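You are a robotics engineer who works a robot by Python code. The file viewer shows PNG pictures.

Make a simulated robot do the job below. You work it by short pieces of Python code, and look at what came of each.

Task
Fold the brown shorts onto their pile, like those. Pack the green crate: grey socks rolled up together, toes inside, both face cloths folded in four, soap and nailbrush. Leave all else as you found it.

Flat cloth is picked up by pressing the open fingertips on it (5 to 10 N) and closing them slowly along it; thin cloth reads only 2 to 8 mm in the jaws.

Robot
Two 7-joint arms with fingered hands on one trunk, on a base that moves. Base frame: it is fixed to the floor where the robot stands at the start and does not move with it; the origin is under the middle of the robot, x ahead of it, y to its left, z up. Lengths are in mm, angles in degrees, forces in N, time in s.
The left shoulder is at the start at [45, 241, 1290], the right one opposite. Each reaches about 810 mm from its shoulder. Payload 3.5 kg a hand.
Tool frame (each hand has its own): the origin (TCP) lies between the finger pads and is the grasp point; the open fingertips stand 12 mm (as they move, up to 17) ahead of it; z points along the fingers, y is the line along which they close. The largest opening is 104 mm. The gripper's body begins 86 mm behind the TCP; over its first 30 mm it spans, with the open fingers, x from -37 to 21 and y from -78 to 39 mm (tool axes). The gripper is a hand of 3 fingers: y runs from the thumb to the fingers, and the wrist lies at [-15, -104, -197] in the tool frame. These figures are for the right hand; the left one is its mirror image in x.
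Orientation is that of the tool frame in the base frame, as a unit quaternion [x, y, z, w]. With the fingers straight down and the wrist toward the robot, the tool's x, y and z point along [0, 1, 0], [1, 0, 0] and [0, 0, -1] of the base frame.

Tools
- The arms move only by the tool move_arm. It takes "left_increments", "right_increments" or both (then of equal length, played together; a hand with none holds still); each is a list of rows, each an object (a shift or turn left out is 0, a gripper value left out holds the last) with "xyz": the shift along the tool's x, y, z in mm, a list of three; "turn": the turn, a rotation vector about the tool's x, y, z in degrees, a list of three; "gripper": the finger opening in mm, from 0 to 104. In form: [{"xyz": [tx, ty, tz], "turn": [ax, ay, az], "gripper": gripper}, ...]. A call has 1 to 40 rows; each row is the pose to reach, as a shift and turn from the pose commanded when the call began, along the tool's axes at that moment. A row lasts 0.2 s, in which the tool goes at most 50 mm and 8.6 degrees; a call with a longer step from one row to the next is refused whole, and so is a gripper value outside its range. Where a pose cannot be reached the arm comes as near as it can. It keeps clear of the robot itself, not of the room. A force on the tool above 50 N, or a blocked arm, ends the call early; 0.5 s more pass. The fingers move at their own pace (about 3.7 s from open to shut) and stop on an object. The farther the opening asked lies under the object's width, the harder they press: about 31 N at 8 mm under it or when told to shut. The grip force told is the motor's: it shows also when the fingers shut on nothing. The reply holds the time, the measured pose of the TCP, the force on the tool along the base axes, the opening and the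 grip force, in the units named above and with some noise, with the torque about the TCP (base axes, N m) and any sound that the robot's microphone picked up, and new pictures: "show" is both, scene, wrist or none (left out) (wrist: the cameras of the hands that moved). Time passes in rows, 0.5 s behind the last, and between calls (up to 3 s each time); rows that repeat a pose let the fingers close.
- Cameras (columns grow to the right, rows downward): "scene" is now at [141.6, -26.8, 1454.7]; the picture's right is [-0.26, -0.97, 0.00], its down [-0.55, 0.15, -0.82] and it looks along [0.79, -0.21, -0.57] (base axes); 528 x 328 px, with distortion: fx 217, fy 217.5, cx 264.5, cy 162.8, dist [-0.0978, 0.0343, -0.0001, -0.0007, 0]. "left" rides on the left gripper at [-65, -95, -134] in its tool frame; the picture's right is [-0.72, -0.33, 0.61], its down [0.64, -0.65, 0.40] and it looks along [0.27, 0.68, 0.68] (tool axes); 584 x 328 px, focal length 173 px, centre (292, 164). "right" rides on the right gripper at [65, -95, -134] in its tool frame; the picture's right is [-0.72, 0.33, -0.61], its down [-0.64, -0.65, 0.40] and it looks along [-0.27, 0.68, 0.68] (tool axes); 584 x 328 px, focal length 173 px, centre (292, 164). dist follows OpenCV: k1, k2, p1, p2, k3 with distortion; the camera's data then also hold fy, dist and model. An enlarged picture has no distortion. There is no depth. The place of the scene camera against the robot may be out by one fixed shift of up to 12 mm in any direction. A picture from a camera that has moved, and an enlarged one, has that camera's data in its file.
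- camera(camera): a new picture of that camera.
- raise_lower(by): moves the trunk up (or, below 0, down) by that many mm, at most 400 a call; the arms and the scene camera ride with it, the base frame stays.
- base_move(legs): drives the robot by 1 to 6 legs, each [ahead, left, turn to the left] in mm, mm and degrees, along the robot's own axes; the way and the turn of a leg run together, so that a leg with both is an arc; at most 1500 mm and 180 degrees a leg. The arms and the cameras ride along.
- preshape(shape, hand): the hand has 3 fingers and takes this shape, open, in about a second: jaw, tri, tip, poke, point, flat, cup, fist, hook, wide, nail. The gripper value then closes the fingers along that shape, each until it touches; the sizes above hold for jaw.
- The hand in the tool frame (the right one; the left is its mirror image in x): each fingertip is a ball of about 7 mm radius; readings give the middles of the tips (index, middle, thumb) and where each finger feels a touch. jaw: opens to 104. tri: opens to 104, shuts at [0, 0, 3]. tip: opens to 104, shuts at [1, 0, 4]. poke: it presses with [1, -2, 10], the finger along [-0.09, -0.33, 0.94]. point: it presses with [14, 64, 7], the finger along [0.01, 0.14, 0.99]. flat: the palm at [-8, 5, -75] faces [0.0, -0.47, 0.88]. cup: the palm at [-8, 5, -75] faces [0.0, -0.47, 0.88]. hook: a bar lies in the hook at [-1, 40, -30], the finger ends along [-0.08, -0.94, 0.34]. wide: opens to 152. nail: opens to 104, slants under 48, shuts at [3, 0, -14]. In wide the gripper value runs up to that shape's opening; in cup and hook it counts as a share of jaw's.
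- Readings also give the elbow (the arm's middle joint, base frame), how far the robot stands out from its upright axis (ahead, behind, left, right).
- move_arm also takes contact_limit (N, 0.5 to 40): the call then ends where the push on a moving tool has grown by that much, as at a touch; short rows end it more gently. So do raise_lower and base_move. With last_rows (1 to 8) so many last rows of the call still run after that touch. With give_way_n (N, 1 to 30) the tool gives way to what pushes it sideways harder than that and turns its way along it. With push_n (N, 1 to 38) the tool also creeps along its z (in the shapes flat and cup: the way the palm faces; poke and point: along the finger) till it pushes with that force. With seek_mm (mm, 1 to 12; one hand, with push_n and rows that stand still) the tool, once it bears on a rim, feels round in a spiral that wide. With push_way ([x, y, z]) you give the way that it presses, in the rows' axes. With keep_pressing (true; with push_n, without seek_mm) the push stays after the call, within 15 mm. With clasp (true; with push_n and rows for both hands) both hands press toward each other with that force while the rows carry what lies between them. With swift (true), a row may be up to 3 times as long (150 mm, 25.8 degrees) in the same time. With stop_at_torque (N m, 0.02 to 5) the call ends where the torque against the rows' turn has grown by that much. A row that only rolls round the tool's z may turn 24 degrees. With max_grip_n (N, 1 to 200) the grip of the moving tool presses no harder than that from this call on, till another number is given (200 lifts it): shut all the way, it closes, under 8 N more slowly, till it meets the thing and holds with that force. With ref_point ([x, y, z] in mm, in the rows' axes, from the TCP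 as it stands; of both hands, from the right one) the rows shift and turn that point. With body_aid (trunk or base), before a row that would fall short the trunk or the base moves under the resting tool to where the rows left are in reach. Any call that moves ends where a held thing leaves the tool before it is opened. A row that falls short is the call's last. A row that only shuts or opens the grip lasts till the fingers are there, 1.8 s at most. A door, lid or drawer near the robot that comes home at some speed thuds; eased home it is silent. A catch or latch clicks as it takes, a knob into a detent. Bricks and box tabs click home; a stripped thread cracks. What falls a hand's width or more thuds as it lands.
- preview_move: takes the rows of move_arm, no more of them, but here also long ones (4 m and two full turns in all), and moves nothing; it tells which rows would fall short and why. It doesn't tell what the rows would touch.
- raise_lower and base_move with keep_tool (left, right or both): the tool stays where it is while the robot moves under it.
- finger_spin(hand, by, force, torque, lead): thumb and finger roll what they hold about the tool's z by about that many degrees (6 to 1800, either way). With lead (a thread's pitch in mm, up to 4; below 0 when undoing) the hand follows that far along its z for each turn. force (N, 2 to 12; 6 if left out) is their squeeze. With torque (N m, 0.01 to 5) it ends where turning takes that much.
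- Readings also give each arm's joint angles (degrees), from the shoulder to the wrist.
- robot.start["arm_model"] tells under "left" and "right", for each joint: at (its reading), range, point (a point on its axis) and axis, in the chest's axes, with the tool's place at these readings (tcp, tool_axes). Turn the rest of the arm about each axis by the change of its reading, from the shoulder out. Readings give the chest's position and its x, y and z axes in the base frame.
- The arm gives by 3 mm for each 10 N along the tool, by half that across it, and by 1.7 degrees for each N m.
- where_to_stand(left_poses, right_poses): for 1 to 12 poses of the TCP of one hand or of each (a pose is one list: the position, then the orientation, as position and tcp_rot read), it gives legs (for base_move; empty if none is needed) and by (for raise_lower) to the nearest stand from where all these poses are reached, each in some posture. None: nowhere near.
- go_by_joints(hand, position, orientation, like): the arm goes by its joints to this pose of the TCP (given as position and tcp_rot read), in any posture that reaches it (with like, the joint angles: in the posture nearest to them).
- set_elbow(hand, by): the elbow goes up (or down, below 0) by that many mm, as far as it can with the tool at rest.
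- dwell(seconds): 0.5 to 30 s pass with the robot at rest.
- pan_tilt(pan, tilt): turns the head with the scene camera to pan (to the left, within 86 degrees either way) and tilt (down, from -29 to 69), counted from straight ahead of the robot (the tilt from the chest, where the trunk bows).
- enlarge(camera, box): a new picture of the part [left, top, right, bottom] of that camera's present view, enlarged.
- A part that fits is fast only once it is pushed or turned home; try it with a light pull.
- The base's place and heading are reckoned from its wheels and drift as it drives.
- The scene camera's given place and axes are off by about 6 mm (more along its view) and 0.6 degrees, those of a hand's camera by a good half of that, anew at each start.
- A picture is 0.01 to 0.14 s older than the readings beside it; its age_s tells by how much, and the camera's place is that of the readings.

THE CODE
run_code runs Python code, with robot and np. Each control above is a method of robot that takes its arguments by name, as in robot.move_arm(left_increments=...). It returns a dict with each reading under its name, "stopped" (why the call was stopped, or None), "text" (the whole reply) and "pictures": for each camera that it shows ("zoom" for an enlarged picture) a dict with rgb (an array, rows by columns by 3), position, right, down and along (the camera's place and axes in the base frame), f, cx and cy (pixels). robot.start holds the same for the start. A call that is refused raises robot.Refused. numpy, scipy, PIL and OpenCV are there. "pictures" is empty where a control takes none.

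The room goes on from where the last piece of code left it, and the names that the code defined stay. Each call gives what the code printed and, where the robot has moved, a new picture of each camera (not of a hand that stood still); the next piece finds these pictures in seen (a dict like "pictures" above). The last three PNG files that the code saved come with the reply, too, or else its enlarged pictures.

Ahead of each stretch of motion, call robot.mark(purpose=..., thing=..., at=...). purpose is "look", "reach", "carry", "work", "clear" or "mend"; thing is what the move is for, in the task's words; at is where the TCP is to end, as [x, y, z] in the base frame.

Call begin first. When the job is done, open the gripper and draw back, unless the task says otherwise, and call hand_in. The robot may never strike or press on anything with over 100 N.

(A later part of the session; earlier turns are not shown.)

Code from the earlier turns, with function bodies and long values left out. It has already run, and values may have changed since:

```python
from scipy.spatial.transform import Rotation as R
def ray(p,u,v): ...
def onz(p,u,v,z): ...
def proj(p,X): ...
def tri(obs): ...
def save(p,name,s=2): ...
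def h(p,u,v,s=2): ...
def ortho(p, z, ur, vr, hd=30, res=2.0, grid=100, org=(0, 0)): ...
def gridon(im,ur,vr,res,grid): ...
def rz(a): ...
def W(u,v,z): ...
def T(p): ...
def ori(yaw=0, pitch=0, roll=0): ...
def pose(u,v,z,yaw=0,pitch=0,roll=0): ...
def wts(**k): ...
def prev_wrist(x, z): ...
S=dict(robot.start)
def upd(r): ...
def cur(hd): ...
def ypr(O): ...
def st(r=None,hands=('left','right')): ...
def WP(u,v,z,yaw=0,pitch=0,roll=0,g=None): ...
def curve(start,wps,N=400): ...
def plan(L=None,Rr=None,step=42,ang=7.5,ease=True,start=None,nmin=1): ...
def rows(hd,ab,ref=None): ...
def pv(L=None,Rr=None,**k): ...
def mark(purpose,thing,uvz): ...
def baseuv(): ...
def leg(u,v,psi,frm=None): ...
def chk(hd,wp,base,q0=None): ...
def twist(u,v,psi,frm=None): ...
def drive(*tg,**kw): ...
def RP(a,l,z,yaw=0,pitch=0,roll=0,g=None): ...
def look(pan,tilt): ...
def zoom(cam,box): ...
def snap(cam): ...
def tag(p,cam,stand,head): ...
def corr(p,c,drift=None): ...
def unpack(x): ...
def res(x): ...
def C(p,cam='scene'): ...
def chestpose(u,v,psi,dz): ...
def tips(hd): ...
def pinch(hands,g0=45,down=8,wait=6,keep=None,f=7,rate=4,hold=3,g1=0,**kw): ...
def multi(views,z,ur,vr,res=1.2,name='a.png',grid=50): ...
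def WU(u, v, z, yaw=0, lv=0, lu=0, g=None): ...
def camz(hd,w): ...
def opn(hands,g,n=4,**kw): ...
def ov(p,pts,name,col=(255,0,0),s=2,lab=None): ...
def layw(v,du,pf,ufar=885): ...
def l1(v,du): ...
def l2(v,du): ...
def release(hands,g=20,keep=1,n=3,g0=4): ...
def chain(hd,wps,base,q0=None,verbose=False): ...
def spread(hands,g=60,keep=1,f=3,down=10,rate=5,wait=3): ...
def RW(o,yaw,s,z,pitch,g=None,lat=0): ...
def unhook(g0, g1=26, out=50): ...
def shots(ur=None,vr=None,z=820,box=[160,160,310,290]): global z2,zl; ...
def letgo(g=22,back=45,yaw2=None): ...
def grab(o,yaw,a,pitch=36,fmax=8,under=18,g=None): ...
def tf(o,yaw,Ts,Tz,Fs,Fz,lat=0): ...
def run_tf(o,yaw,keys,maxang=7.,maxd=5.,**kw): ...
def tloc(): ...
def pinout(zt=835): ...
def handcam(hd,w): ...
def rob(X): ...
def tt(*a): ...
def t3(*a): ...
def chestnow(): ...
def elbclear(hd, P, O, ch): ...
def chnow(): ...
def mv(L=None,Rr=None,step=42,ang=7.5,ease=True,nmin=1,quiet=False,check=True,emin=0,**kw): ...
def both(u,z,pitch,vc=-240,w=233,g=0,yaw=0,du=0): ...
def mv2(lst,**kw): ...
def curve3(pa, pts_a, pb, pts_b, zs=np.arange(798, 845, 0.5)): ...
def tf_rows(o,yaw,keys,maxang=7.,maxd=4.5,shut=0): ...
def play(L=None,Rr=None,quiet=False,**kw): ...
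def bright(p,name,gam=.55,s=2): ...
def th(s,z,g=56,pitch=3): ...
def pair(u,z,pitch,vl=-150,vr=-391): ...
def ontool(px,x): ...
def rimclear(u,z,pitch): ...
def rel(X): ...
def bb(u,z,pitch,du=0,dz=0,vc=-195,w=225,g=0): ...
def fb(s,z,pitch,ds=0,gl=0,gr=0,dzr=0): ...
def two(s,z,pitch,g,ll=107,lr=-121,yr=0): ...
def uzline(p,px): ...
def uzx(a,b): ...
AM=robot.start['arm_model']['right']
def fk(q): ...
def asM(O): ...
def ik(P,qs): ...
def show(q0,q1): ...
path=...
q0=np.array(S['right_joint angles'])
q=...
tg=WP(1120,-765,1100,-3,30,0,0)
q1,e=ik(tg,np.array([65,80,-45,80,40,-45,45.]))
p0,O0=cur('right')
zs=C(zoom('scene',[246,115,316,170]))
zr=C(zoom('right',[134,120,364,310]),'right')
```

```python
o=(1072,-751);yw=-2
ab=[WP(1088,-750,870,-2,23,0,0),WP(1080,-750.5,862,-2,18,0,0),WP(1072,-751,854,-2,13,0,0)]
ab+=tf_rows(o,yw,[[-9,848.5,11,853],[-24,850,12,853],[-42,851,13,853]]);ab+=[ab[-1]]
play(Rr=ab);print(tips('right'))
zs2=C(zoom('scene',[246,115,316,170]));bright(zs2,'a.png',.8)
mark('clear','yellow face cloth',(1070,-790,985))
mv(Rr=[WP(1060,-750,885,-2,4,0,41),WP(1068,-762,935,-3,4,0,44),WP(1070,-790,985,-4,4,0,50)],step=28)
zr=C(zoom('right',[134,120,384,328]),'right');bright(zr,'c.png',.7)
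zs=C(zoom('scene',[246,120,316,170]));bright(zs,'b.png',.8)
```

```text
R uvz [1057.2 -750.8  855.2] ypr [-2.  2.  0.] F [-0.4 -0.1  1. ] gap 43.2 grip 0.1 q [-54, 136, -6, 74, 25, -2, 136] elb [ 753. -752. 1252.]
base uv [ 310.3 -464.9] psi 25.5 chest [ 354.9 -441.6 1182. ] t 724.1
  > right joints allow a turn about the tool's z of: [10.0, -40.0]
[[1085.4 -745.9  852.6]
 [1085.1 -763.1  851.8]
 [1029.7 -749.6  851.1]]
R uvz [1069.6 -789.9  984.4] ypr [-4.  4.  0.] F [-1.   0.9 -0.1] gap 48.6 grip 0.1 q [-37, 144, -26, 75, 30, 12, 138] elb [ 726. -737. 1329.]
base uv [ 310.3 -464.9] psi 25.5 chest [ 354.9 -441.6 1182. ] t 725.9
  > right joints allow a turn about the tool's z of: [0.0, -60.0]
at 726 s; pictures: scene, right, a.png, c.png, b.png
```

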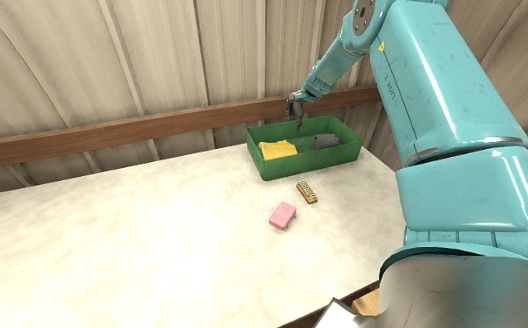

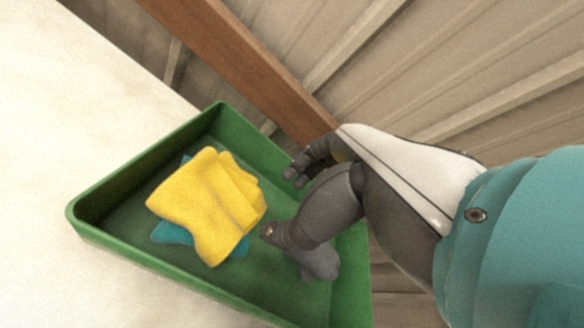

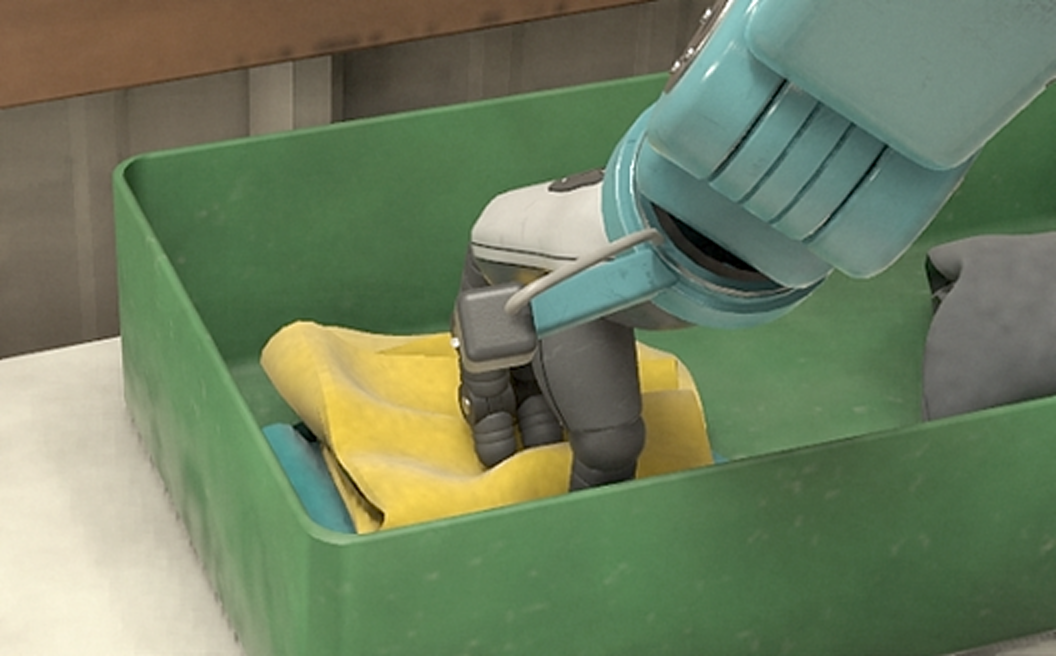

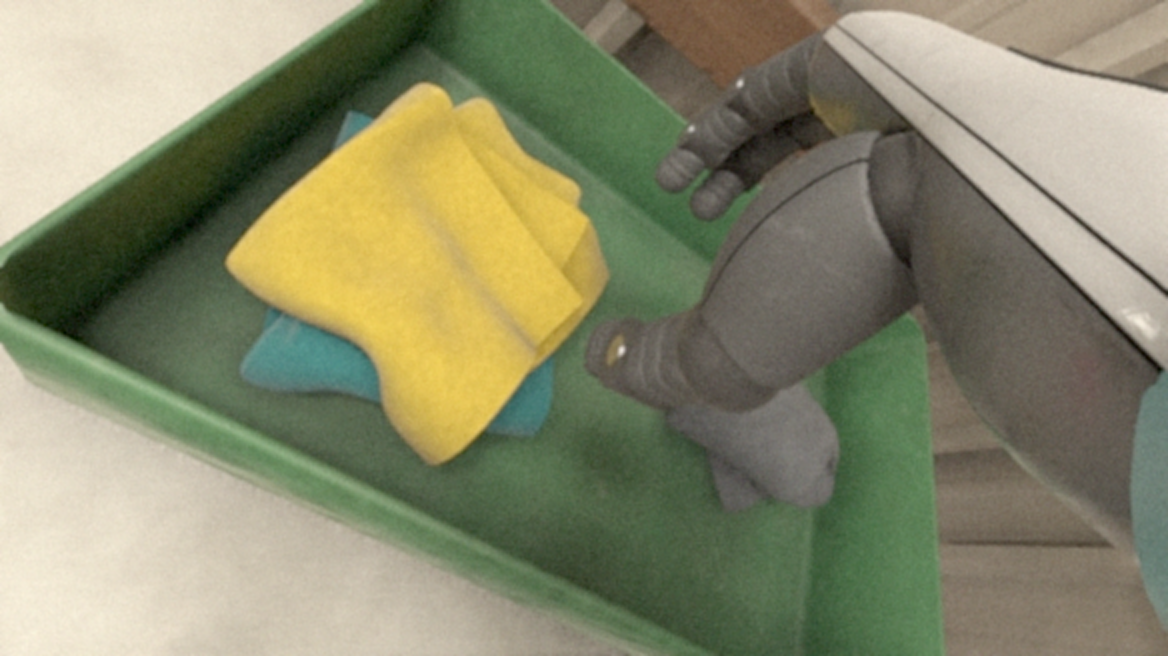

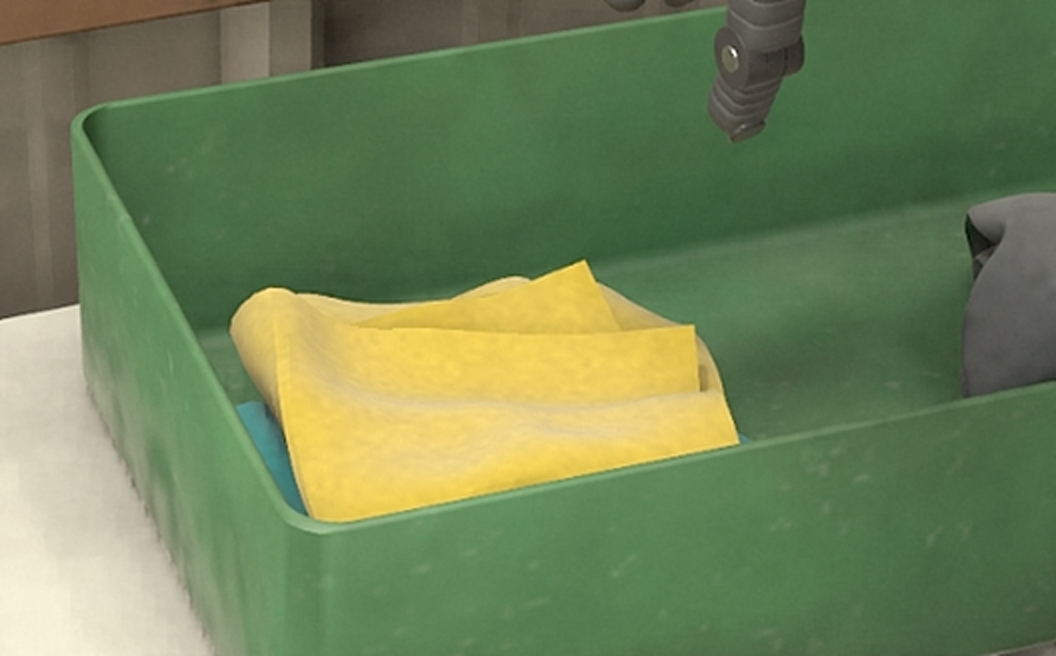

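```python
zr2=C(zoom('right',[135,135,280,275]),'right');bright(zr2,'c.png',1.0)
print('outer corner',t3(h(zs,694,325),h(zr,583,300)))
print('inner corner',t3(h(zs,585,260),h(zr,589,219)))
print('top left',t3(h(zs,270,289),h(zr,430,85)))
print('ridge right',t3(h(zs,721,392),h(zr,535,352)))
print('bottom far bump',t3(h(zs,520,276),h(zr,578,188)))
print('bottom far left',t3(h(zs,310,292),h(zr,480,99)))
print('bottom right',t3(h(zs,705,345),h(zr,609,272)))
multi([zr2],842,(990,1230),(-880,-640),res=.36,name='a.png',grid=20)
zs2=C(zoom('scene',[256,133,304,163]));bright(zs2,'b.png',1.2)
```

```text
outer corner (array([1109.8, -827.2,  851.2]), [2.8, 2.8])
inner corner (array([1152.8, -809.5,  854. ]), [2.8, 2.8])
top left (array([1147.9, -699. ,  873.4]), [4.8, 4.8])
ridge right (array([1072. , -815.3,  853. ]), [4.5, 4.5])
bottom far bump (array([1182.6, -801. ,  832.3]), [2.9, 2.9])
bottom far left (array([1176.7, -721.9,  850.2]), [5.8, 5.8])
bottom right (array([1161.4, -858.6,  803.6]), [5.7, 5.7])
at 726 s; pictures: c.png, a.png, b.png
```

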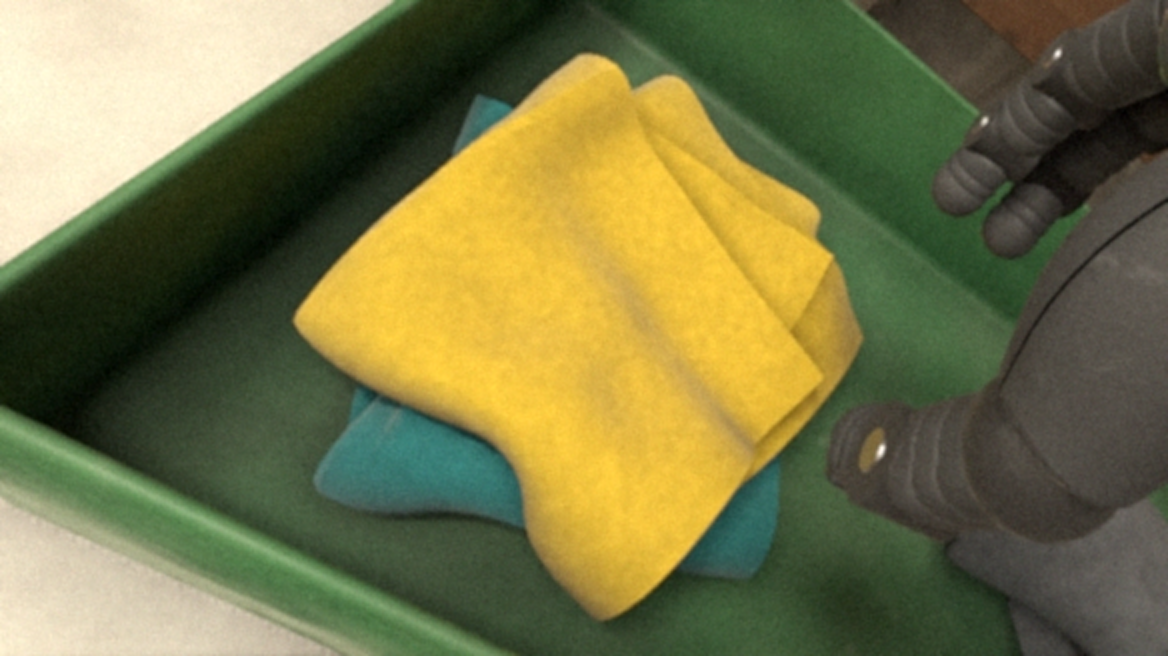

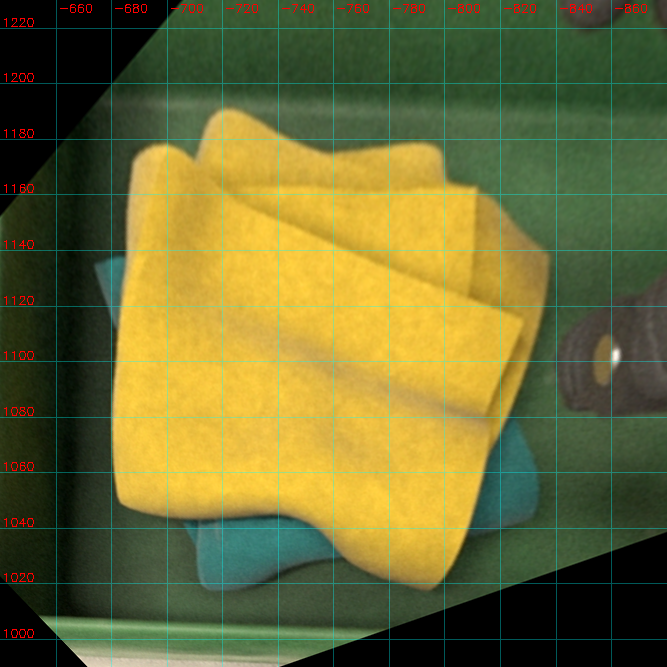

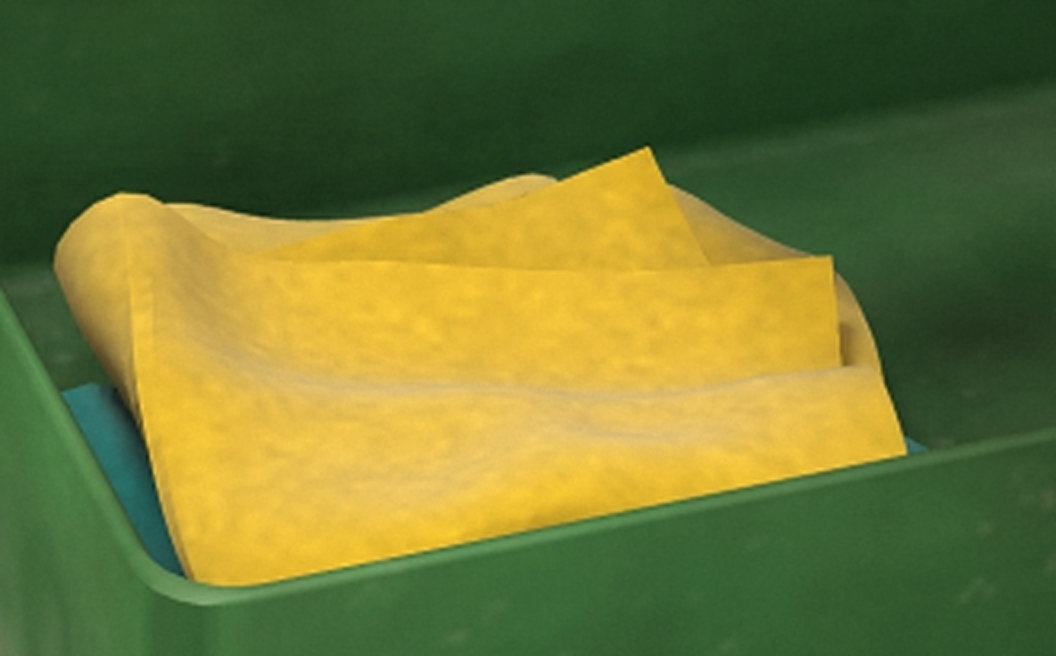

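```python
Z=np.arange(815,885,.5)
print(curve3(zs2,[(868,367),(760,378),(660,392),(560,395),(400,393),(280,380)],zr2,[(535,185),(565,225),(630,315),(700,400),(745,455)],Z))
print(curve3(zs2,[(832,256),(720,267),(600,271),(450,266),(300,260)],zr2,[(635,100),(680,180),(740,265),(790,332),(822,380)],Z))
print(curve3(zs2,[(832,256),(836,310),(840,365)],zr2,[(822,380),(790,412),(755,445)],Z))
print(curve3(zs2,[(870,367),(890,410),(906,452)],zr2,[(750,465),(720,515),(680,570),(610,618)],Z))
print(curve3(zs2,[(650,147),(560,183),(430,212),(280,257)],zr2,[(833,255),(760,205),(700,165),(655,130)],Z))
```

```text
[[1068.6 -816.7  855.5   13.2]
 [1075.3 -798.8  853.     0.3]
 [1083.9 -783.4  848.     0.4]
 [1090.5 -766.7  847.     0.4]
 [1101.6 -740.1  846.5    0.4]
 [1108.9 -719.6  849.5    0.2]]
[[1106.3 -828.6  853.     6.8]
 [1118.2 -811.8  847.     0.3]
 [1128.7 -792.1  844.     0.2]
 [1139.9 -766.3  844.     0.3]
 [1152.2 -740.7  843.5    0.3]]
[[1081.8 -814.5  871.5    6.5]
 [1090.7 -821.7  852.5    5.9]
 [1099.9 -829.1  832.5    5.4]]
[[1039.  -799.6  879.     0.1]
 [1028.4 -798.1  877.5    1.1]
 [1031.1 -803.8  865.5    4. ]]
[[1152.3 -812.7  853.     7.4]
 [1163.4 -799.5  841.     0.1]
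 [1164.  -772.4  840.     0.2]
 [1167.8 -742.9  834.     0.2]]
at 726 s; pictures: none, as the robot has not moved
```

```python
import inspect
ps=robot.camera(camera='scene')['pictures']['scene']
pr=robot.camera(camera='right')['pictures']['right']
from PIL import Image
Image.fromarray(ps['rgb']).resize((1056,656),Image.LANCZOS).save('s.png')
Image.fromarray(pr['rgb']).resize((1168,656),Image.LANCZOS).save('r.png')
z=robot.enlarge(camera='scene',box=[246,120,316,170])['pictures']['zoom']
Image.fromarray(z['rgb']).save('z.png')
print(z['rgb'].shape)
```

```text
(328, 528, 3)
at 726 s; pictures: s.png, r.png, z.png
```

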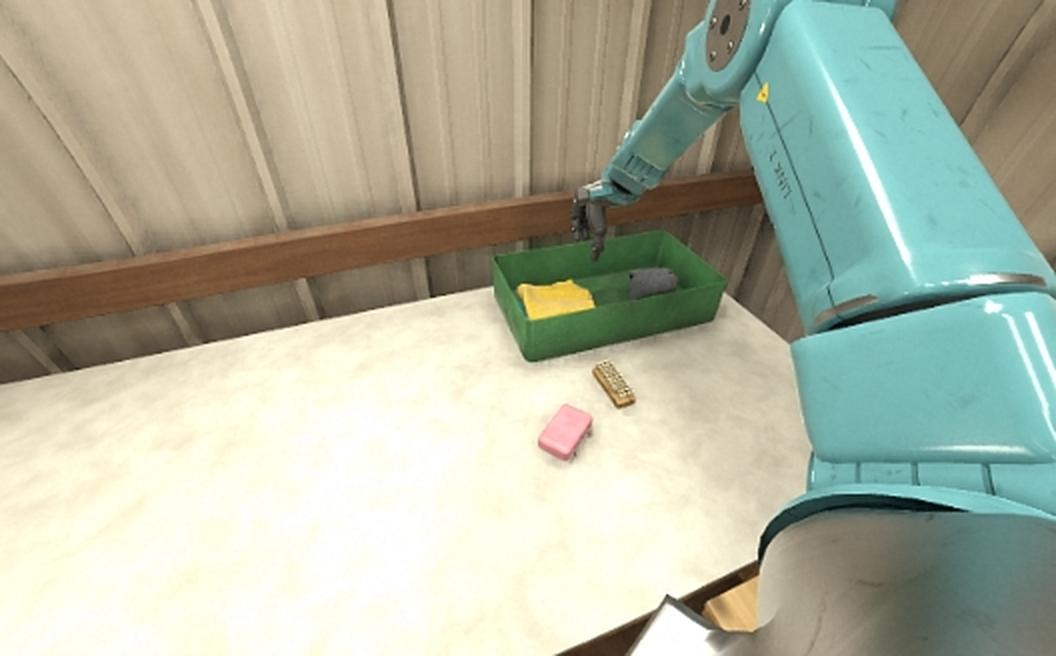

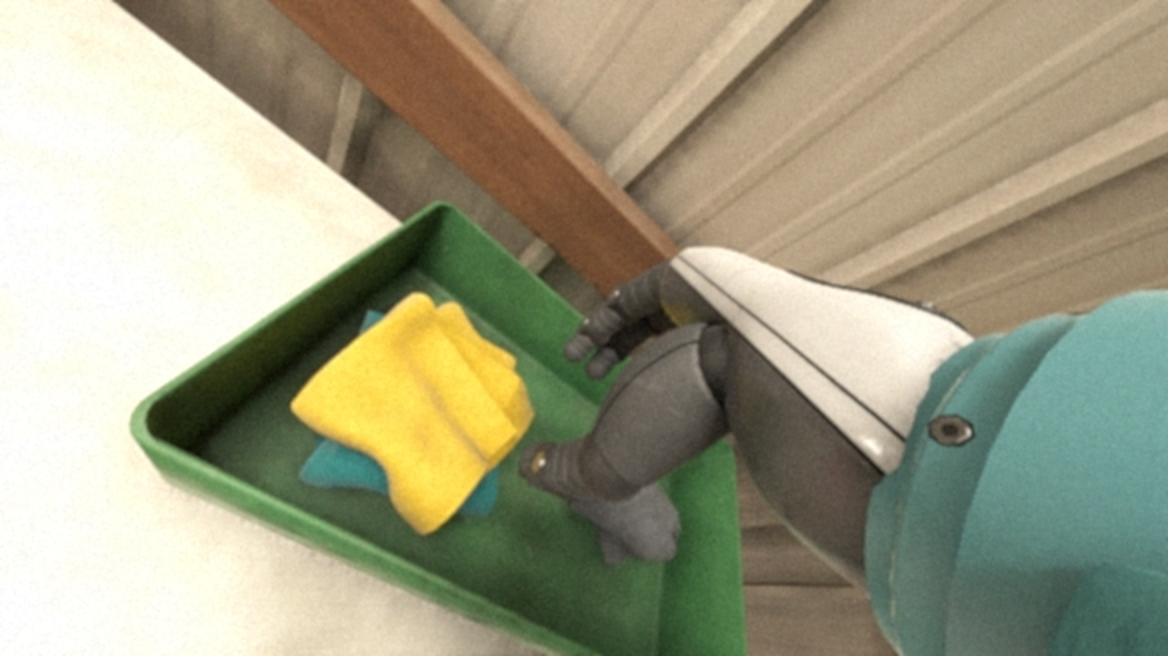

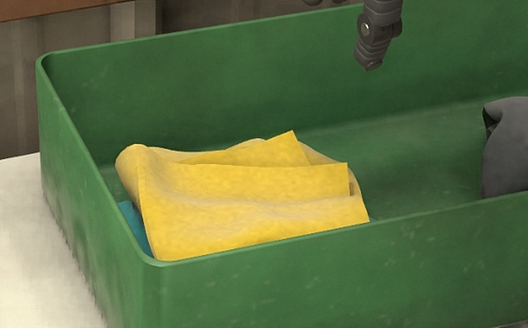

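```python
z2=robot.enlarge(camera='right',box=[120,130,320,280])['pictures']['zoom']
print(z2['rgb'].shape)
Image.fromarray(z2['rgb']).resize((z2['rgb'].shape[1]*2,z2['rgb'].shape[0]*2),Image.LANCZOS).save('z2.png')
z3=robot.enlarge(camera='scene',box=[250,132,304,166])['pictures']['zoom']
Image.fromarray(z3['rgb']).resize((z3['rgb'].shape[1]*2,z3['rgb'].shape[0]*2),Image.LANCZOS).save('z3.png')
print(S.keys() if hasattr(S,'keys') else S)
st()
print(tips('right'))
```

```text
(328, 584, 3)
dict_keys(['stopped', 'text', 't', 'left_position', 'left_tcp_rot', 'left_wrist_force', 'left_wrist_torque', 'left_finger_gap', 'left_grasp_force', 'left_shape', 'left_fingertips', 'left_joint angles', 'left_elbow', 'right_position', 'right_tcp_rot', 'right_wrist_force', 'right_wrist_torque', 'right_finger_gap', 'right_grasp_force', 'right_shape', 'right_fingertips', 'right_joint angles', 'right_elbow', 'trunk travel left (down, up)', 'robot x, y, heading', 'stands out', 'chest position', 'chest axes', 'head pan, tilt', 'pictures', 'arm_model', "left joints allow a turn about the tool's z of", "right joints allow a turn about the tool's z of", 'left_mean force', 'right_mean force', 'left_touch', 'stopped in row 13 (left hand)', 'left hand out of reach, approached as far as the arm can', 'the left forearm leant on something, up to 119 N', 'the left forearm leant on something, up to 125 N', 'right_touch', 'right hand out of reach, approached as far as the arm can'])
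L uvz [ 659.7 -150.4 1030.2] ypr [15. 14.  0.] F [ 0.   0.4 -0.7] gap 36.9 grip 0.1 q [100, 49, -87, 141, 43, -84, 83] elb [ 374.   68. 1187.]
R uvz [1069.6 -789.9  984.4] ypr [-4.  4.  0.] F [-1.   0.9 -0.1] gap 48.6 grip 0.1 q [-37, 144, -26, 75, 30, 12, 138] elb [ 726. -737. 1329.]
base uv [ 310.3 -464.9] psi 25.5 chest [ 354.9 -441.6 1182. ] t 725.9
[[1102.1 -786.3  982. ]
 [1100.6 -803.1  982.5]
 [1037.  -788.8  978.9]]
at 726 s; pictures: z2.png, z3.png
```

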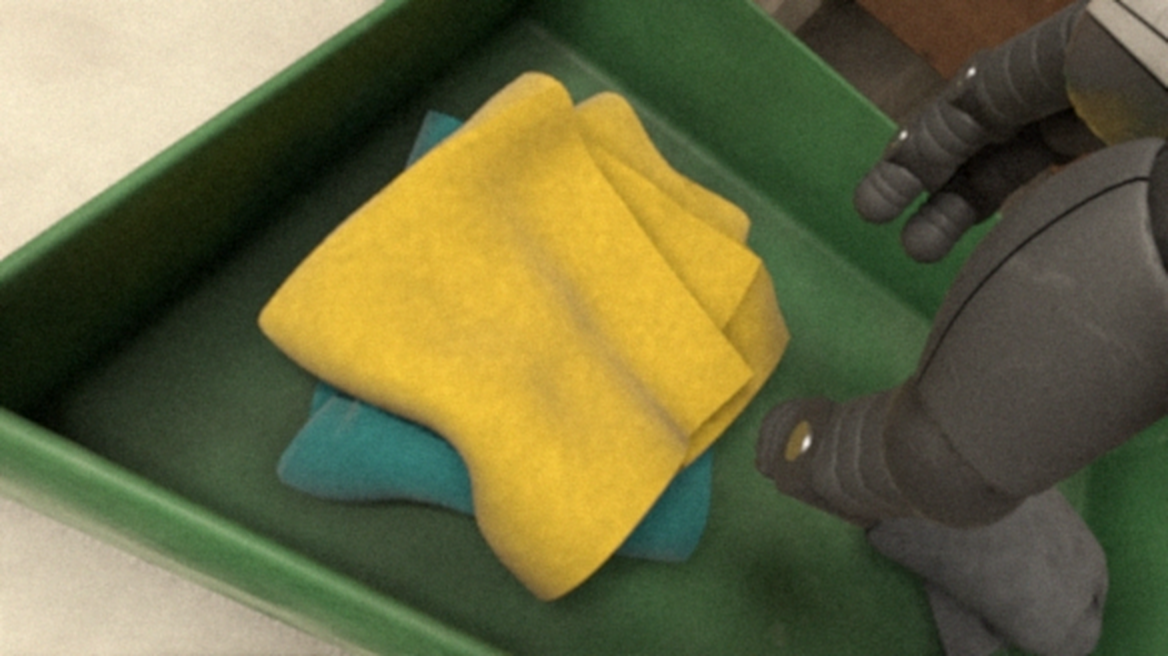

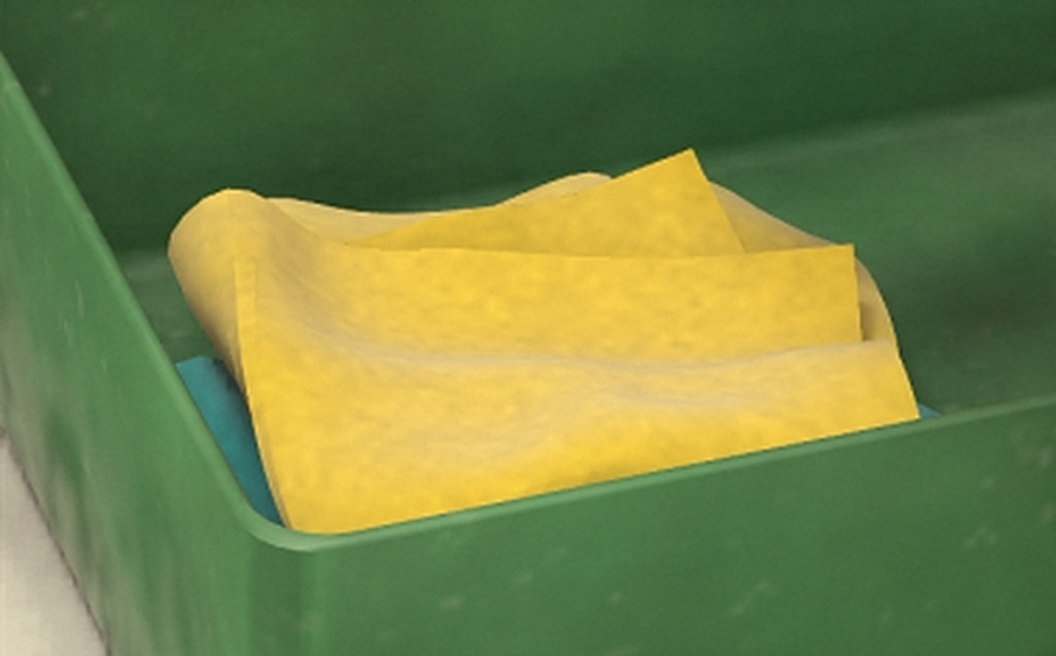

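```python
o=(1076,-797); yw=-15
path=[tf(o,yw,-27,880,22,880), tf(o,yw,-27,846,22,846), tf(o,yw,6,846,22,846), tf(o,yw,10,860,26,860), RW(o,yw,55,855,10,0)]
print(pv(Rr=path))
```

```text
7 rows: right hand would fall short: row 6, 7 (row 6: joint 1 at its end (1 is at the shoulder); short by 9.0 mm and 2.0 degrees; another posture of the arm reaches the last pose; with body_aid the robot looks for a place from which the rows are in reach)
{'stopped': None, 'text': 'right hand would fall short: row 6, 7 (row 6: joint 1 at its end (1 is at the shoulder); short by 9.0 mm and 2.0 degrees; another posture of the arm reaches the last pose; with body_aid the robot looks for a place from which the rows are in reach)\nright fingertips at the last pose, as now bent (base frame): [[1413.0, -124.0, 857.0], [1418.0, -140.0, 857.0], [1353.0, -147.0, 846.0]]', 'right hand would fall short': 'row 6, 7 (row 6: joint 1 at its end (1 is at the shoulder); short by 9.0 mm and 2.0 degrees; another posture of the arm reaches the last pose; with body_aid the robot looks for a place from which the rows are in reach)', 'right fingertips at the last pose, as now bent (base frame)': [[1413.0, -124.0, 857.0], [1418.0, -140.0, 857.0], [1353.0, -147.0, 846.0]], 'pictures': {}}
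at 726 s; pictures: scene
```

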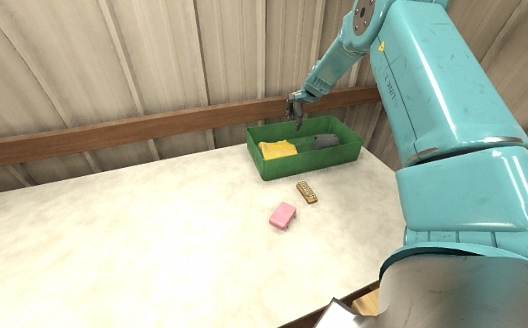

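```python
print(AM['range'])
q0=np.array(S['right_joint angles'],float)
for tgp in [(1066,-795,960,-15,0),(1040,-795,985,-15,5),(1066,-795,985,-15,0)]:
    tg=WP(*tgp)
    for seed in ([50,70,-45,72,45,-45,45],[20,100,-45,72,45,-20,80],[0,120,-35,72,35,0,100]):
        q1,e=ik(tg,np.array(seed,float)); print(tgp,q1.round(),round(e,2),T(fk(q1)[2][3]).round())
tg=WP(1066,-795,975,-15,0)
q1,e=ik(tg,np.array([50,70,-45,72,45,-45,45.]));print(q1.round(),e)
show(q0,q1)
```

```text
[[-66.0, 170.0], [-23.0, 147.0], [-147.0, 147.0], [2.0, 144.0], [-164.0, 164.0], [-115.0, 115.0], [-172.0, 172.0]]
(1066, -795, 960, -15, 0) [ 61.  71. -42.  72.  53. -68.  39.] 0.0 [ 693. -856. 1126.]
(1066, -795, 960, -15, 0) [ 62.  71. -43.  72.  53. -68.  39.] 0.01 [ 693. -856. 1127.]
(1066, -795, 960, -15, 0) [-37. 123.   7.  72.  97. -32.  51.] 0.03 [ 710. -818. 1276.]
(1040, -795, 985, -15, 5) [ 55.  81. -41.  87.  53. -66.  49.] 0.0 [ 662. -887. 1148.]
(1040, -795, 985, -15, 5) [ 52.  80. -37.  87.  52. -67.  48.] 0.01 [ 663. -887. 1144.]
(1040, -795, 985, -15, 5) [-22. 130. -12.  87.  83. -23.  73.] 0.03 [ 687. -811. 1326.]
(1066, -795, 985, -15, 0) [ 65.  71. -42.  72.  53. -72.  37.] 0.0 [ 695. -855. 1132.]
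(1066, -795, 985, -15, 0) [ 65.  71. -42.  72.  53. -72.  37.] 0.01 [ 695. -855. 1133.]
(1066, -795, 985, -15, 0) [-33. 122.   7.  72.  98. -35.  49.] 0.03 [ 703. -822. 1284.]
[ 63.  71. -42.  72.  53. -70.  38.] 0.0036006094343926437
0.0 [1069. -790.  984.] [-4.  4.  0.] [ 726. -737. 1329.]
0.12 [1087. -870. 1045.] [-10.  17.  -1.] [ 692. -793. 1338.]
0.25 [1081. -946. 1077.] [-18.  26.  -1.] [ 659. -843. 1326.]
0.38 [ 1063. -1003.  1074.] [-27.  30.  -0.] [ 633. -881. 1297.]
0.5 [ 1046. -1028.  1045.] [-33.  28.   0.] [ 619. -906. 1257.]
0.62 [ 1039. -1016.  1005.] [-36.  22.   0.] [ 620. -915. 1213.]
0.75 [1044. -967.  970.] [-34.  14.  -0.] [ 634. -909. 1172.]
0.88 [1056. -889.  957.] [-27.   6.  -0.] [ 661. -888. 1143.]
1.0 [1066. -795.  975.] [-15.   0.   0.] [ 694. -855. 1130.]
at 726 s; pictures: none, as the robot has not moved
```

```python
p0,O0,pts0=fk(q0)
rg=np.array(AM['range'])
def res(q): 
    p,O,_=fk(q);return np.r_[p-p0,R.from_matrix(O0.T@O).as_rotvec()*300]
def jac(q):
    return np.array([(res(q+np.eye(7)[i]*.01)-res(q))/.01 for i in range(7)]).T
for sg in (1,-1):
    q=q0.copy();n0=None
    print('dir',sg)
    for k in range(80):
        J=jac(q);n=np.linalg.svd(J)[2][-1]
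        if n0 is None: n=n*sg
        elif n@n0<0: n=-n
        n0=n;q=q+n*5
        for _ in range(3): q=q-np.linalg.pinv(jac(q))@res(q)
        out=((q<rg[:,0])|(q>rg[:,1])).any()
        if k%4==0 or out: print(k,q.round(),T(fk(q)[2][3]).round(),'OUT' if out else '')
        if out: break
```

```text
dir 1
0 [-36. 144. -25.  75.  26.  12. 141.] [ 725. -740. 1328.] 
4 [-35. 142. -23.  75.  11.  11. 154.] [ 722. -750. 1327.] 
8 [-34. 139. -20.  75.  -4.  11. 166.] [ 719. -759. 1325.] 
10 [-34. 138. -19.  75. -12.  11. 172.] [ 717. -764. 1324.] OUT
dir -1
0 [-37. 145. -27.  75.  34.  12. 135.] [ 727. -734. 1329.] 
3 [-38. 147. -29.  75.  45.  14. 127.] [ 730. -723. 1329.] OUT
at 726 s; pictures: none, as the robot has not moved
```

```python
tg=WP(1066,-795,985,-15,0)
q1,e=ik(tg,np.array([50,70,-45,72,45,-45,45.]))
p0,O0,_=fk(q1)
cands=[]
for sg in (1,-1):
    q=q1.copy();n0=None
    for k in range(80):
        J=jac(q);n=np.linalg.svd(J)[2][-1]
        if n0 is None: n=n*sg
        elif n@n0<0: n=-n
        n0=n;q=q+n*5
        for _ in range(3): q=q-np.linalg.pinv(jac(q))@res(q)
        out=((q<rg[:,0])|(q>rg[:,1])).any()
        if out: break
        if k%3==0:
            P=np.array([T(fk(q0+(q-q0)*t)[0]) for t in np.linspace(0,1,21)])
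            dev=np.linalg.norm(P-P[0],axis=1).max()
            print(sg,k,q.round(),T(fk(q)[2][3]).round(),'dev',round(dev),'zmin',P[:,2].min().round(),'Umax',P[:,0].max().round())
            cands.append(q.copy())
```

```text
1 0 [ 67.  72. -45.  72.  54. -71.  38.] [ 695. -856. 1137.] dev 255 zmin 963.0 Umax 1087.0
1 3 [ 75.  74. -57.  72.  58. -68.  40.] [ 694. -859. 1150.] dev 270 zmin 955.0 Umax 1084.0
1 6 [ 83.  75. -69.  72.  61. -66.  41.] [ 693. -861. 1161.] dev 286 zmin 946.0 Umax 1082.0
1 9 [ 92.  75. -81.  72.  63. -64.  43.] [ 693. -862. 1172.] dev 302 zmin 934.0 Umax 1080.0
1 12 [101.  76. -92.  72.  66. -62.  44.] [ 693. -862. 1182.] dev 318 zmin 921.0 Umax 1078.0
1 15 [ 109.   75. -104.   72.   68.  -59.   45.] [ 693. -862. 1192.] dev 331 zmin 906.0 Umax 1077.0
1 18 [ 118.   75. -116.   72.   71.  -57.   46.] [ 693. -861. 1202.] dev 343 zmin 888.0 Umax 1076.0
1 21 [ 126.   73. -127.   72.   74.  -54.   47.] [ 694. -859. 1214.] dev 351 zmin 869.0 Umax 1075.0
1 24 [ 134.   71. -139.   72.   78.  -51.   48.] [ 695. -855. 1228.] dev 359 zmin 847.0 Umax 1073.0
-1 0 [ 62.  70. -38.  72.  52. -73.  36.] [ 696. -853. 1127.] dev 244 zmin 967.0 Umax 1089.0
-1 3 [ 56.  67. -26.  72.  47. -76.  33.] [ 698. -845. 1110.] dev 231 zmin 972.0 Umax 1093.0
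-1 6 [ 52.  62. -15.  72.  41. -80.  29.] [ 701. -833. 1091.] dev 221 zmin 975.0 Umax 1097.0
-1 9 [ 50.  56.  -5.  72.  33. -84.  24.] [ 706. -817. 1072.] dev 215 zmin 978.0 Umax 1100.0
-1 12 [ 50.  50.   4.  72.  25. -87.  19.] [ 712. -796. 1055.] dev 214 zmin 981.0 Umax 1105.0
-1 15 [ 51.  44.  12.  72.  17. -89.  12.] [ 719. -771. 1043.] dev 217 zmin 982.0 Umax 1108.0
-1 18 [ 54.  38.  19.  72.   8. -91.   6.] [ 726. -745. 1035.] dev 224 zmin 984.0 Umax 1113.0
-1 21 [ 57.  32.  27.  72.  -1. -91.  -1.] [ 734. -717. 1033.] dev 236 zmin 984.0 Umax 1118.0
-1 24 [ 60.  27.  34.  72. -10. -91.  -8.] [ 741. -689. 1036.] dev 253 zmin 984.0 Umax 1123.0
-1 27 [ 65.  22.  42.  72. -19. -89. -14.] [ 749. -663. 1045.] dev 275 zmin 984.0 Umax 1127.0
-1 30 [ 70.  17.  49.  72. -27. -86. -21.] [ 755. -638. 1059.] dev 304 zmin 984.0 Umax 1132.0
-1 33 [ 75.  13.  57.  72. -36. -83. -27.] [ 761. -617. 1078.] dev 338 zmin 984.0 Umax 1136.0
-1 36 [ 81.  10.  65.  72. -44. -78. -32.] [ 765. -599. 1102.] dev 378 zmin 984.0 Umax 1138.0
-1 39 [ 87.   8.  74.  72. -51. -73. -37.] [ 769. -587. 1128.] dev 423 zmin 984.0 Umax 1139.0
-1 42 [ 93.   7.  82.  72. -59. -67. -41.] [ 771. -579. 1156.] dev 472 zmin 984.0 Umax 1140.0
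-1 45 [100.   6.  91.  72. -67. -61. -45.] [ 771. -577. 1185.] dev 523 zmin 982.0 Umax 1139.0
-1 48 [106.   7. 100.  72. -74. -54. -48.] [ 770. -581. 1215.] dev 577 zmin 976.0 Umax 1137.0
-1 51 [113.   9. 108.  72. -82. -48. -50.] [ 767. -590. 1242.] dev 631 zmin 969.0 Umax 1136.0
-1 54 [119.  11. 116.  72. -90. -41. -50.] [ 763. -604. 1267.] dev 685 zmin 959.0 Umax 1134.0
-1 57 [124.  14. 124.  72. -99. -34. -49.] [ 758. -621. 1288.] dev 734 zmin 941.0 Umax 1130.0
-1 60 [ 129.   17.  131.   72. -110.  -28.  -46.] [ 753. -640. 1304.] dev 778 zmin 924.0 Umax 1128.0
-1 63 [ 132.   21.  137.   72. -121.  -24.  -42.] [ 748. -658. 1314.] dev 814 zmin 908.0 Umax 1127.0
-1 66 [ 135.   24.  141.   72. -132.  -20.  -35.] [ 744. -674. 1321.] dev 843 zmin 894.0 Umax 1126.0
-1 69 [ 137.   26.  145.   72. -144.  -18.  -27.] [ 740. -687. 1325.] dev 865 zmin 883.0 Umax 1126.0
at 726 s; pictures: none, as the robot has not moved
```

```python
def segdev(P):
    a,b=P[0],P[-1];d=b-a;t=np.clip((P-a)@d/max(d@d,1e-9),0,1)
    return np.linalg.norm(P-(a+t[:,None]*d),axis=1).max()
for tgp in [(1066,-795,985,-15,0),(1050,-830,985,-15,5),(1040,-850,985,-15,8),(1030,-820,985,-15,8),(1000,-800,1000,-15,10),(1050,-870,975,-15,5)]:
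    tg=WP(*tgp)
    for seed in ([50,70,-45,72,45,-45,45],[45,65,-15,72,40,-75,30],[40,75,-15,80,45,-65,35]):
        q1,e=ik(tg,np.array(seed,float))
        P=np.array([T(fk(q0+(q1-q0)*t)[0]) for t in np.linspace(0,1,21)])
        print(tgp,q1.round(),round(e,2),T(fk(q1)[2][3]).round(),'dev',round(segdev(P)),'zmin',P[:,2].min().round(),'Umax',P[:,0].max().round(),'Vmin',P[:,1].min().round())
print(S['trunk travel left (down, up)'])
```

```text
(1066, -795, 985, -15, 0) [ 65.  71. -42.  72.  53. -72.  37.] 0.0 [ 695. -855. 1132.] dev 244 zmin 965.0 Umax 1088.0 Vmin -1029.0
(1066, -795, 985, -15, 0) [ 52.  62. -16.  72.  41. -80.  30.] 0.0 [ 701. -834. 1092.] dev 216 zmin 975.0 Umax 1097.0 Vmin -1001.0
(1066, -795, 985, -15, 0) [ 54.  64. -21.  72.  44. -78.  32.] 0.0 [ 700. -840. 1101.] dev 220 zmin 974.0 Umax 1095.0 Vmin -1006.0
(1050, -830, 985, -15, 5) [ 55.  81. -41.  80.  56. -62.  42.] 0.0 [ 660. -889. 1151.] dev 182 zmin 980.0 Umax 1085.0 Vmin -1000.0
(1050, -830, 985, -15, 5) [ 36.  71.  -7.  80.  46. -72.  34.] 0.0 [ 665. -873. 1100.] dev 138 zmin 984.0 Umax 1095.0 Vmin -954.0
(1050, -830, 985, -15, 5) [ 38.  75. -15.  80.  49. -69.  37.] 0.0 [ 663. -881. 1117.] dev 145 zmin 984.0 Umax 1092.0 Vmin -961.0
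(1040, -850, 985, -15, 8) [ 51.  88. -43.  84.  58. -55.  47.] 0.0 [ 640. -905. 1170.] dev 152 zmin 984.0 Umax 1081.0 Vmin -986.0
(1040, -850, 985, -15, 8) [ 22.  68.   9.  84.  42. -71.  31.] 0.01 [ 647. -881. 1083.] dev 94 zmin 984.0 Umax 1098.0 Vmin -918.0
(1040, -850, 985, -15, 8) [ 28.  86. -18.  84.  56. -57.  45.] 0.01 [ 640. -905. 1159.] dev 105 zmin 984.0 Umax 1088.0 Vmin -937.0
(1030, -820, 985, -15, 8) [ 51.  88. -43.  91.  54. -58.  53.] 0.0 [ 640. -905. 1170.] dev 159 zmin 982.0 Umax 1078.0 Vmin -968.0
(1030, -820, 985, -15, 8) [ 22.  67.   8.  91.  40. -75.  36.] 0.01 [ 646. -879. 1076.] dev 96 zmin 984.0 Umax 1091.0 Vmin -896.0
(1030, -820, 985, -15, 8) [ 28.  86. -18.  91.  52. -60.  51.] 0.01 [ 640. -904. 1158.] dev 111 zmin 984.0 Umax 1082.0 Vmin -917.0
(1000, -800, 1000, -15, 10) [ 51.  94. -46. 103.  51. -59.  63.] 0.01 [ 620. -916. 1193.] dev 148 zmin 984.0 Umax 1073.0 Vmin -939.0
(1000, -800, 1000, -15, 10) [ 17.  60.  19. 103.  33. -84.  36.] 0.01 [ 635. -870. 1043.] dev 62 zmin 984.0 Umax 1082.0 Vmin -850.0
(1000, -800, 1000, -15, 10) [ 35.  96. -32. 103.  52. -57.  65.] 0.01 [ 621. -915. 1204.] dev 115 zmin 984.0 Umax 1073.0 Vmin -904.0
(1050, -870, 975, -15, 5) [ 53.  84. -41.  75.  61. -56.  37.] 0.0 [ 652. -896. 1157.] dev 168 zmin 975.0 Umax 1087.0 Vmin -1017.0
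(1050, -870, 975, -15, 5) [ 31.  72.  -2.  75.  49. -67.  28.] 0.01 [ 657. -881. 1102.] dev 125 zmin 975.0 Umax 1101.0 Vmin -966.0
(1050, -870, 975, -15, 5) [ 33.  77. -13.  75.  55. -62.  32.] 0.0 [ 654. -890. 1126.] dev 130 zmin 975.0 Umax 1097.0 Vmin -973.0
[-275.0, 479.0]
at 726 s; pictures: none, as the robot has not moved
```

```python
tg=WP(1048,-820,975,-15,5)
q1,e=ik(tg,np.array([38,75,-15,80,49,-69,37.]));print(q1.round(),e)
show(q0,q1)
mark('reach','yellow face cloth, top layer',(1048,-820,975))
try:
    r=upd(robot.go_by_joints(hand='right',position=list(tg[0]),orientation=list(R.from_matrix(asM(tg[1])).as_quat()),like=list(q1)))
    st(r,['right'])
except robot.Refused as e: print('refused',e)
```

```text
[ 37.  74. -15.  82.  48. -68.  39.] 0.0005700839399196411
0.0 [1069. -790.  984.] [-4.  4.  0.] [ 726. -737. 1329.]
0.12 [1086. -841. 1021.] [-7. 15. -1.] [ 700. -786. 1331.]
0.25 [1090. -889. 1044.] [-12.  23.  -1.] [ 675. -830. 1320.]
0.38 [1083. -928. 1050.] [-18.  27.  -1.] [ 653. -866. 1297.]
0.5 [1073. -951. 1040.] [-24.  27.  -1.] [ 637. -893. 1264.]
0.62 [1063. -952. 1019.] [-27.  24.  -1.] [ 630. -907. 1225.]
0.75 [1055. -928.  995.] [-27.  18.  -1.] [ 632. -910. 1183.]
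0.88 [1051. -883.  978.] [-23.  12.  -1.] [ 643. -901. 1145.]
1.0 [1048. -820.  975.] [-15.   5.  -0.] [ 662. -880. 1113.]
R uvz [1048.  -820.   974.8] ypr [-15.   5.  -0.] F [-0.7  0.8  0.2] gap 48.6 grip 0.0 q [37, 74, -15, 82, 48, -68, 39] elb [ 663. -880. 1113.]
base uv [ 310.3 -464.9] psi 25.5 chest [ 355.3 -441.5 1181.3] t 728.7
at 729 s; pictures: scene, right
```

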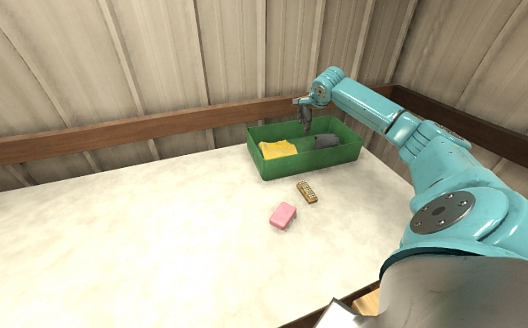

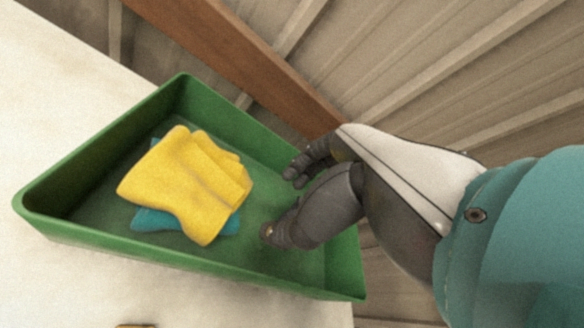

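```python
o=(1076,-797); yw=-15
path=[tf(o,yw,-27,880,22,880), tf(o,yw,-27,846,22,846), tf(o,yw,6,846,22,846), tf(o,yw,10,860,26,860), RW(o,yw,55,855,10,0)]
_=pv(Rr=path)
za=zoom('right',[100,105,280,255])
zs=zoom('scene',[250,132,304,166])
save(za,'za.png'); save(zs,'zs.png')
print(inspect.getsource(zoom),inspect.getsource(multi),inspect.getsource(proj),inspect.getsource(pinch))
```

```text
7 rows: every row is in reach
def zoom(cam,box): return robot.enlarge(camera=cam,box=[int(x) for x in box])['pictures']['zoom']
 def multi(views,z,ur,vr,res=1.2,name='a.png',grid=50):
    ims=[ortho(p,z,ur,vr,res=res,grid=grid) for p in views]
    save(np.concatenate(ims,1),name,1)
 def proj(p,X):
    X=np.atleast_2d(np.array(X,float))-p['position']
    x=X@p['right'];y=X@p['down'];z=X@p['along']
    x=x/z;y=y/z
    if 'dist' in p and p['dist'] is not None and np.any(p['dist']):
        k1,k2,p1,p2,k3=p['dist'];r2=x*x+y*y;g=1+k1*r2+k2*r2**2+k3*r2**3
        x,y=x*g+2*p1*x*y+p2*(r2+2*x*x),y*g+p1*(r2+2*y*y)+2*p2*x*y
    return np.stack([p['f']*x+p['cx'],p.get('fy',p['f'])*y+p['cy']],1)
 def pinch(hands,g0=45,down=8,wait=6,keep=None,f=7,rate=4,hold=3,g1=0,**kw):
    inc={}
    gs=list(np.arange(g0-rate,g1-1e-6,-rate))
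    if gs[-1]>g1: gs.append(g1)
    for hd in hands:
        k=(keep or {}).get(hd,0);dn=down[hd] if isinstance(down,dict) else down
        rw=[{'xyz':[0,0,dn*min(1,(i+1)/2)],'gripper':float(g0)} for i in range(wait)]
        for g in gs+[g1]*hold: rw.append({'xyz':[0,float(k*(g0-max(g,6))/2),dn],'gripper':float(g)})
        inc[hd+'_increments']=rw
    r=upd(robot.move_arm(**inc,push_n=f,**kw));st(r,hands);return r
at 729 s; pictures: scene, za.png, zs.png
```

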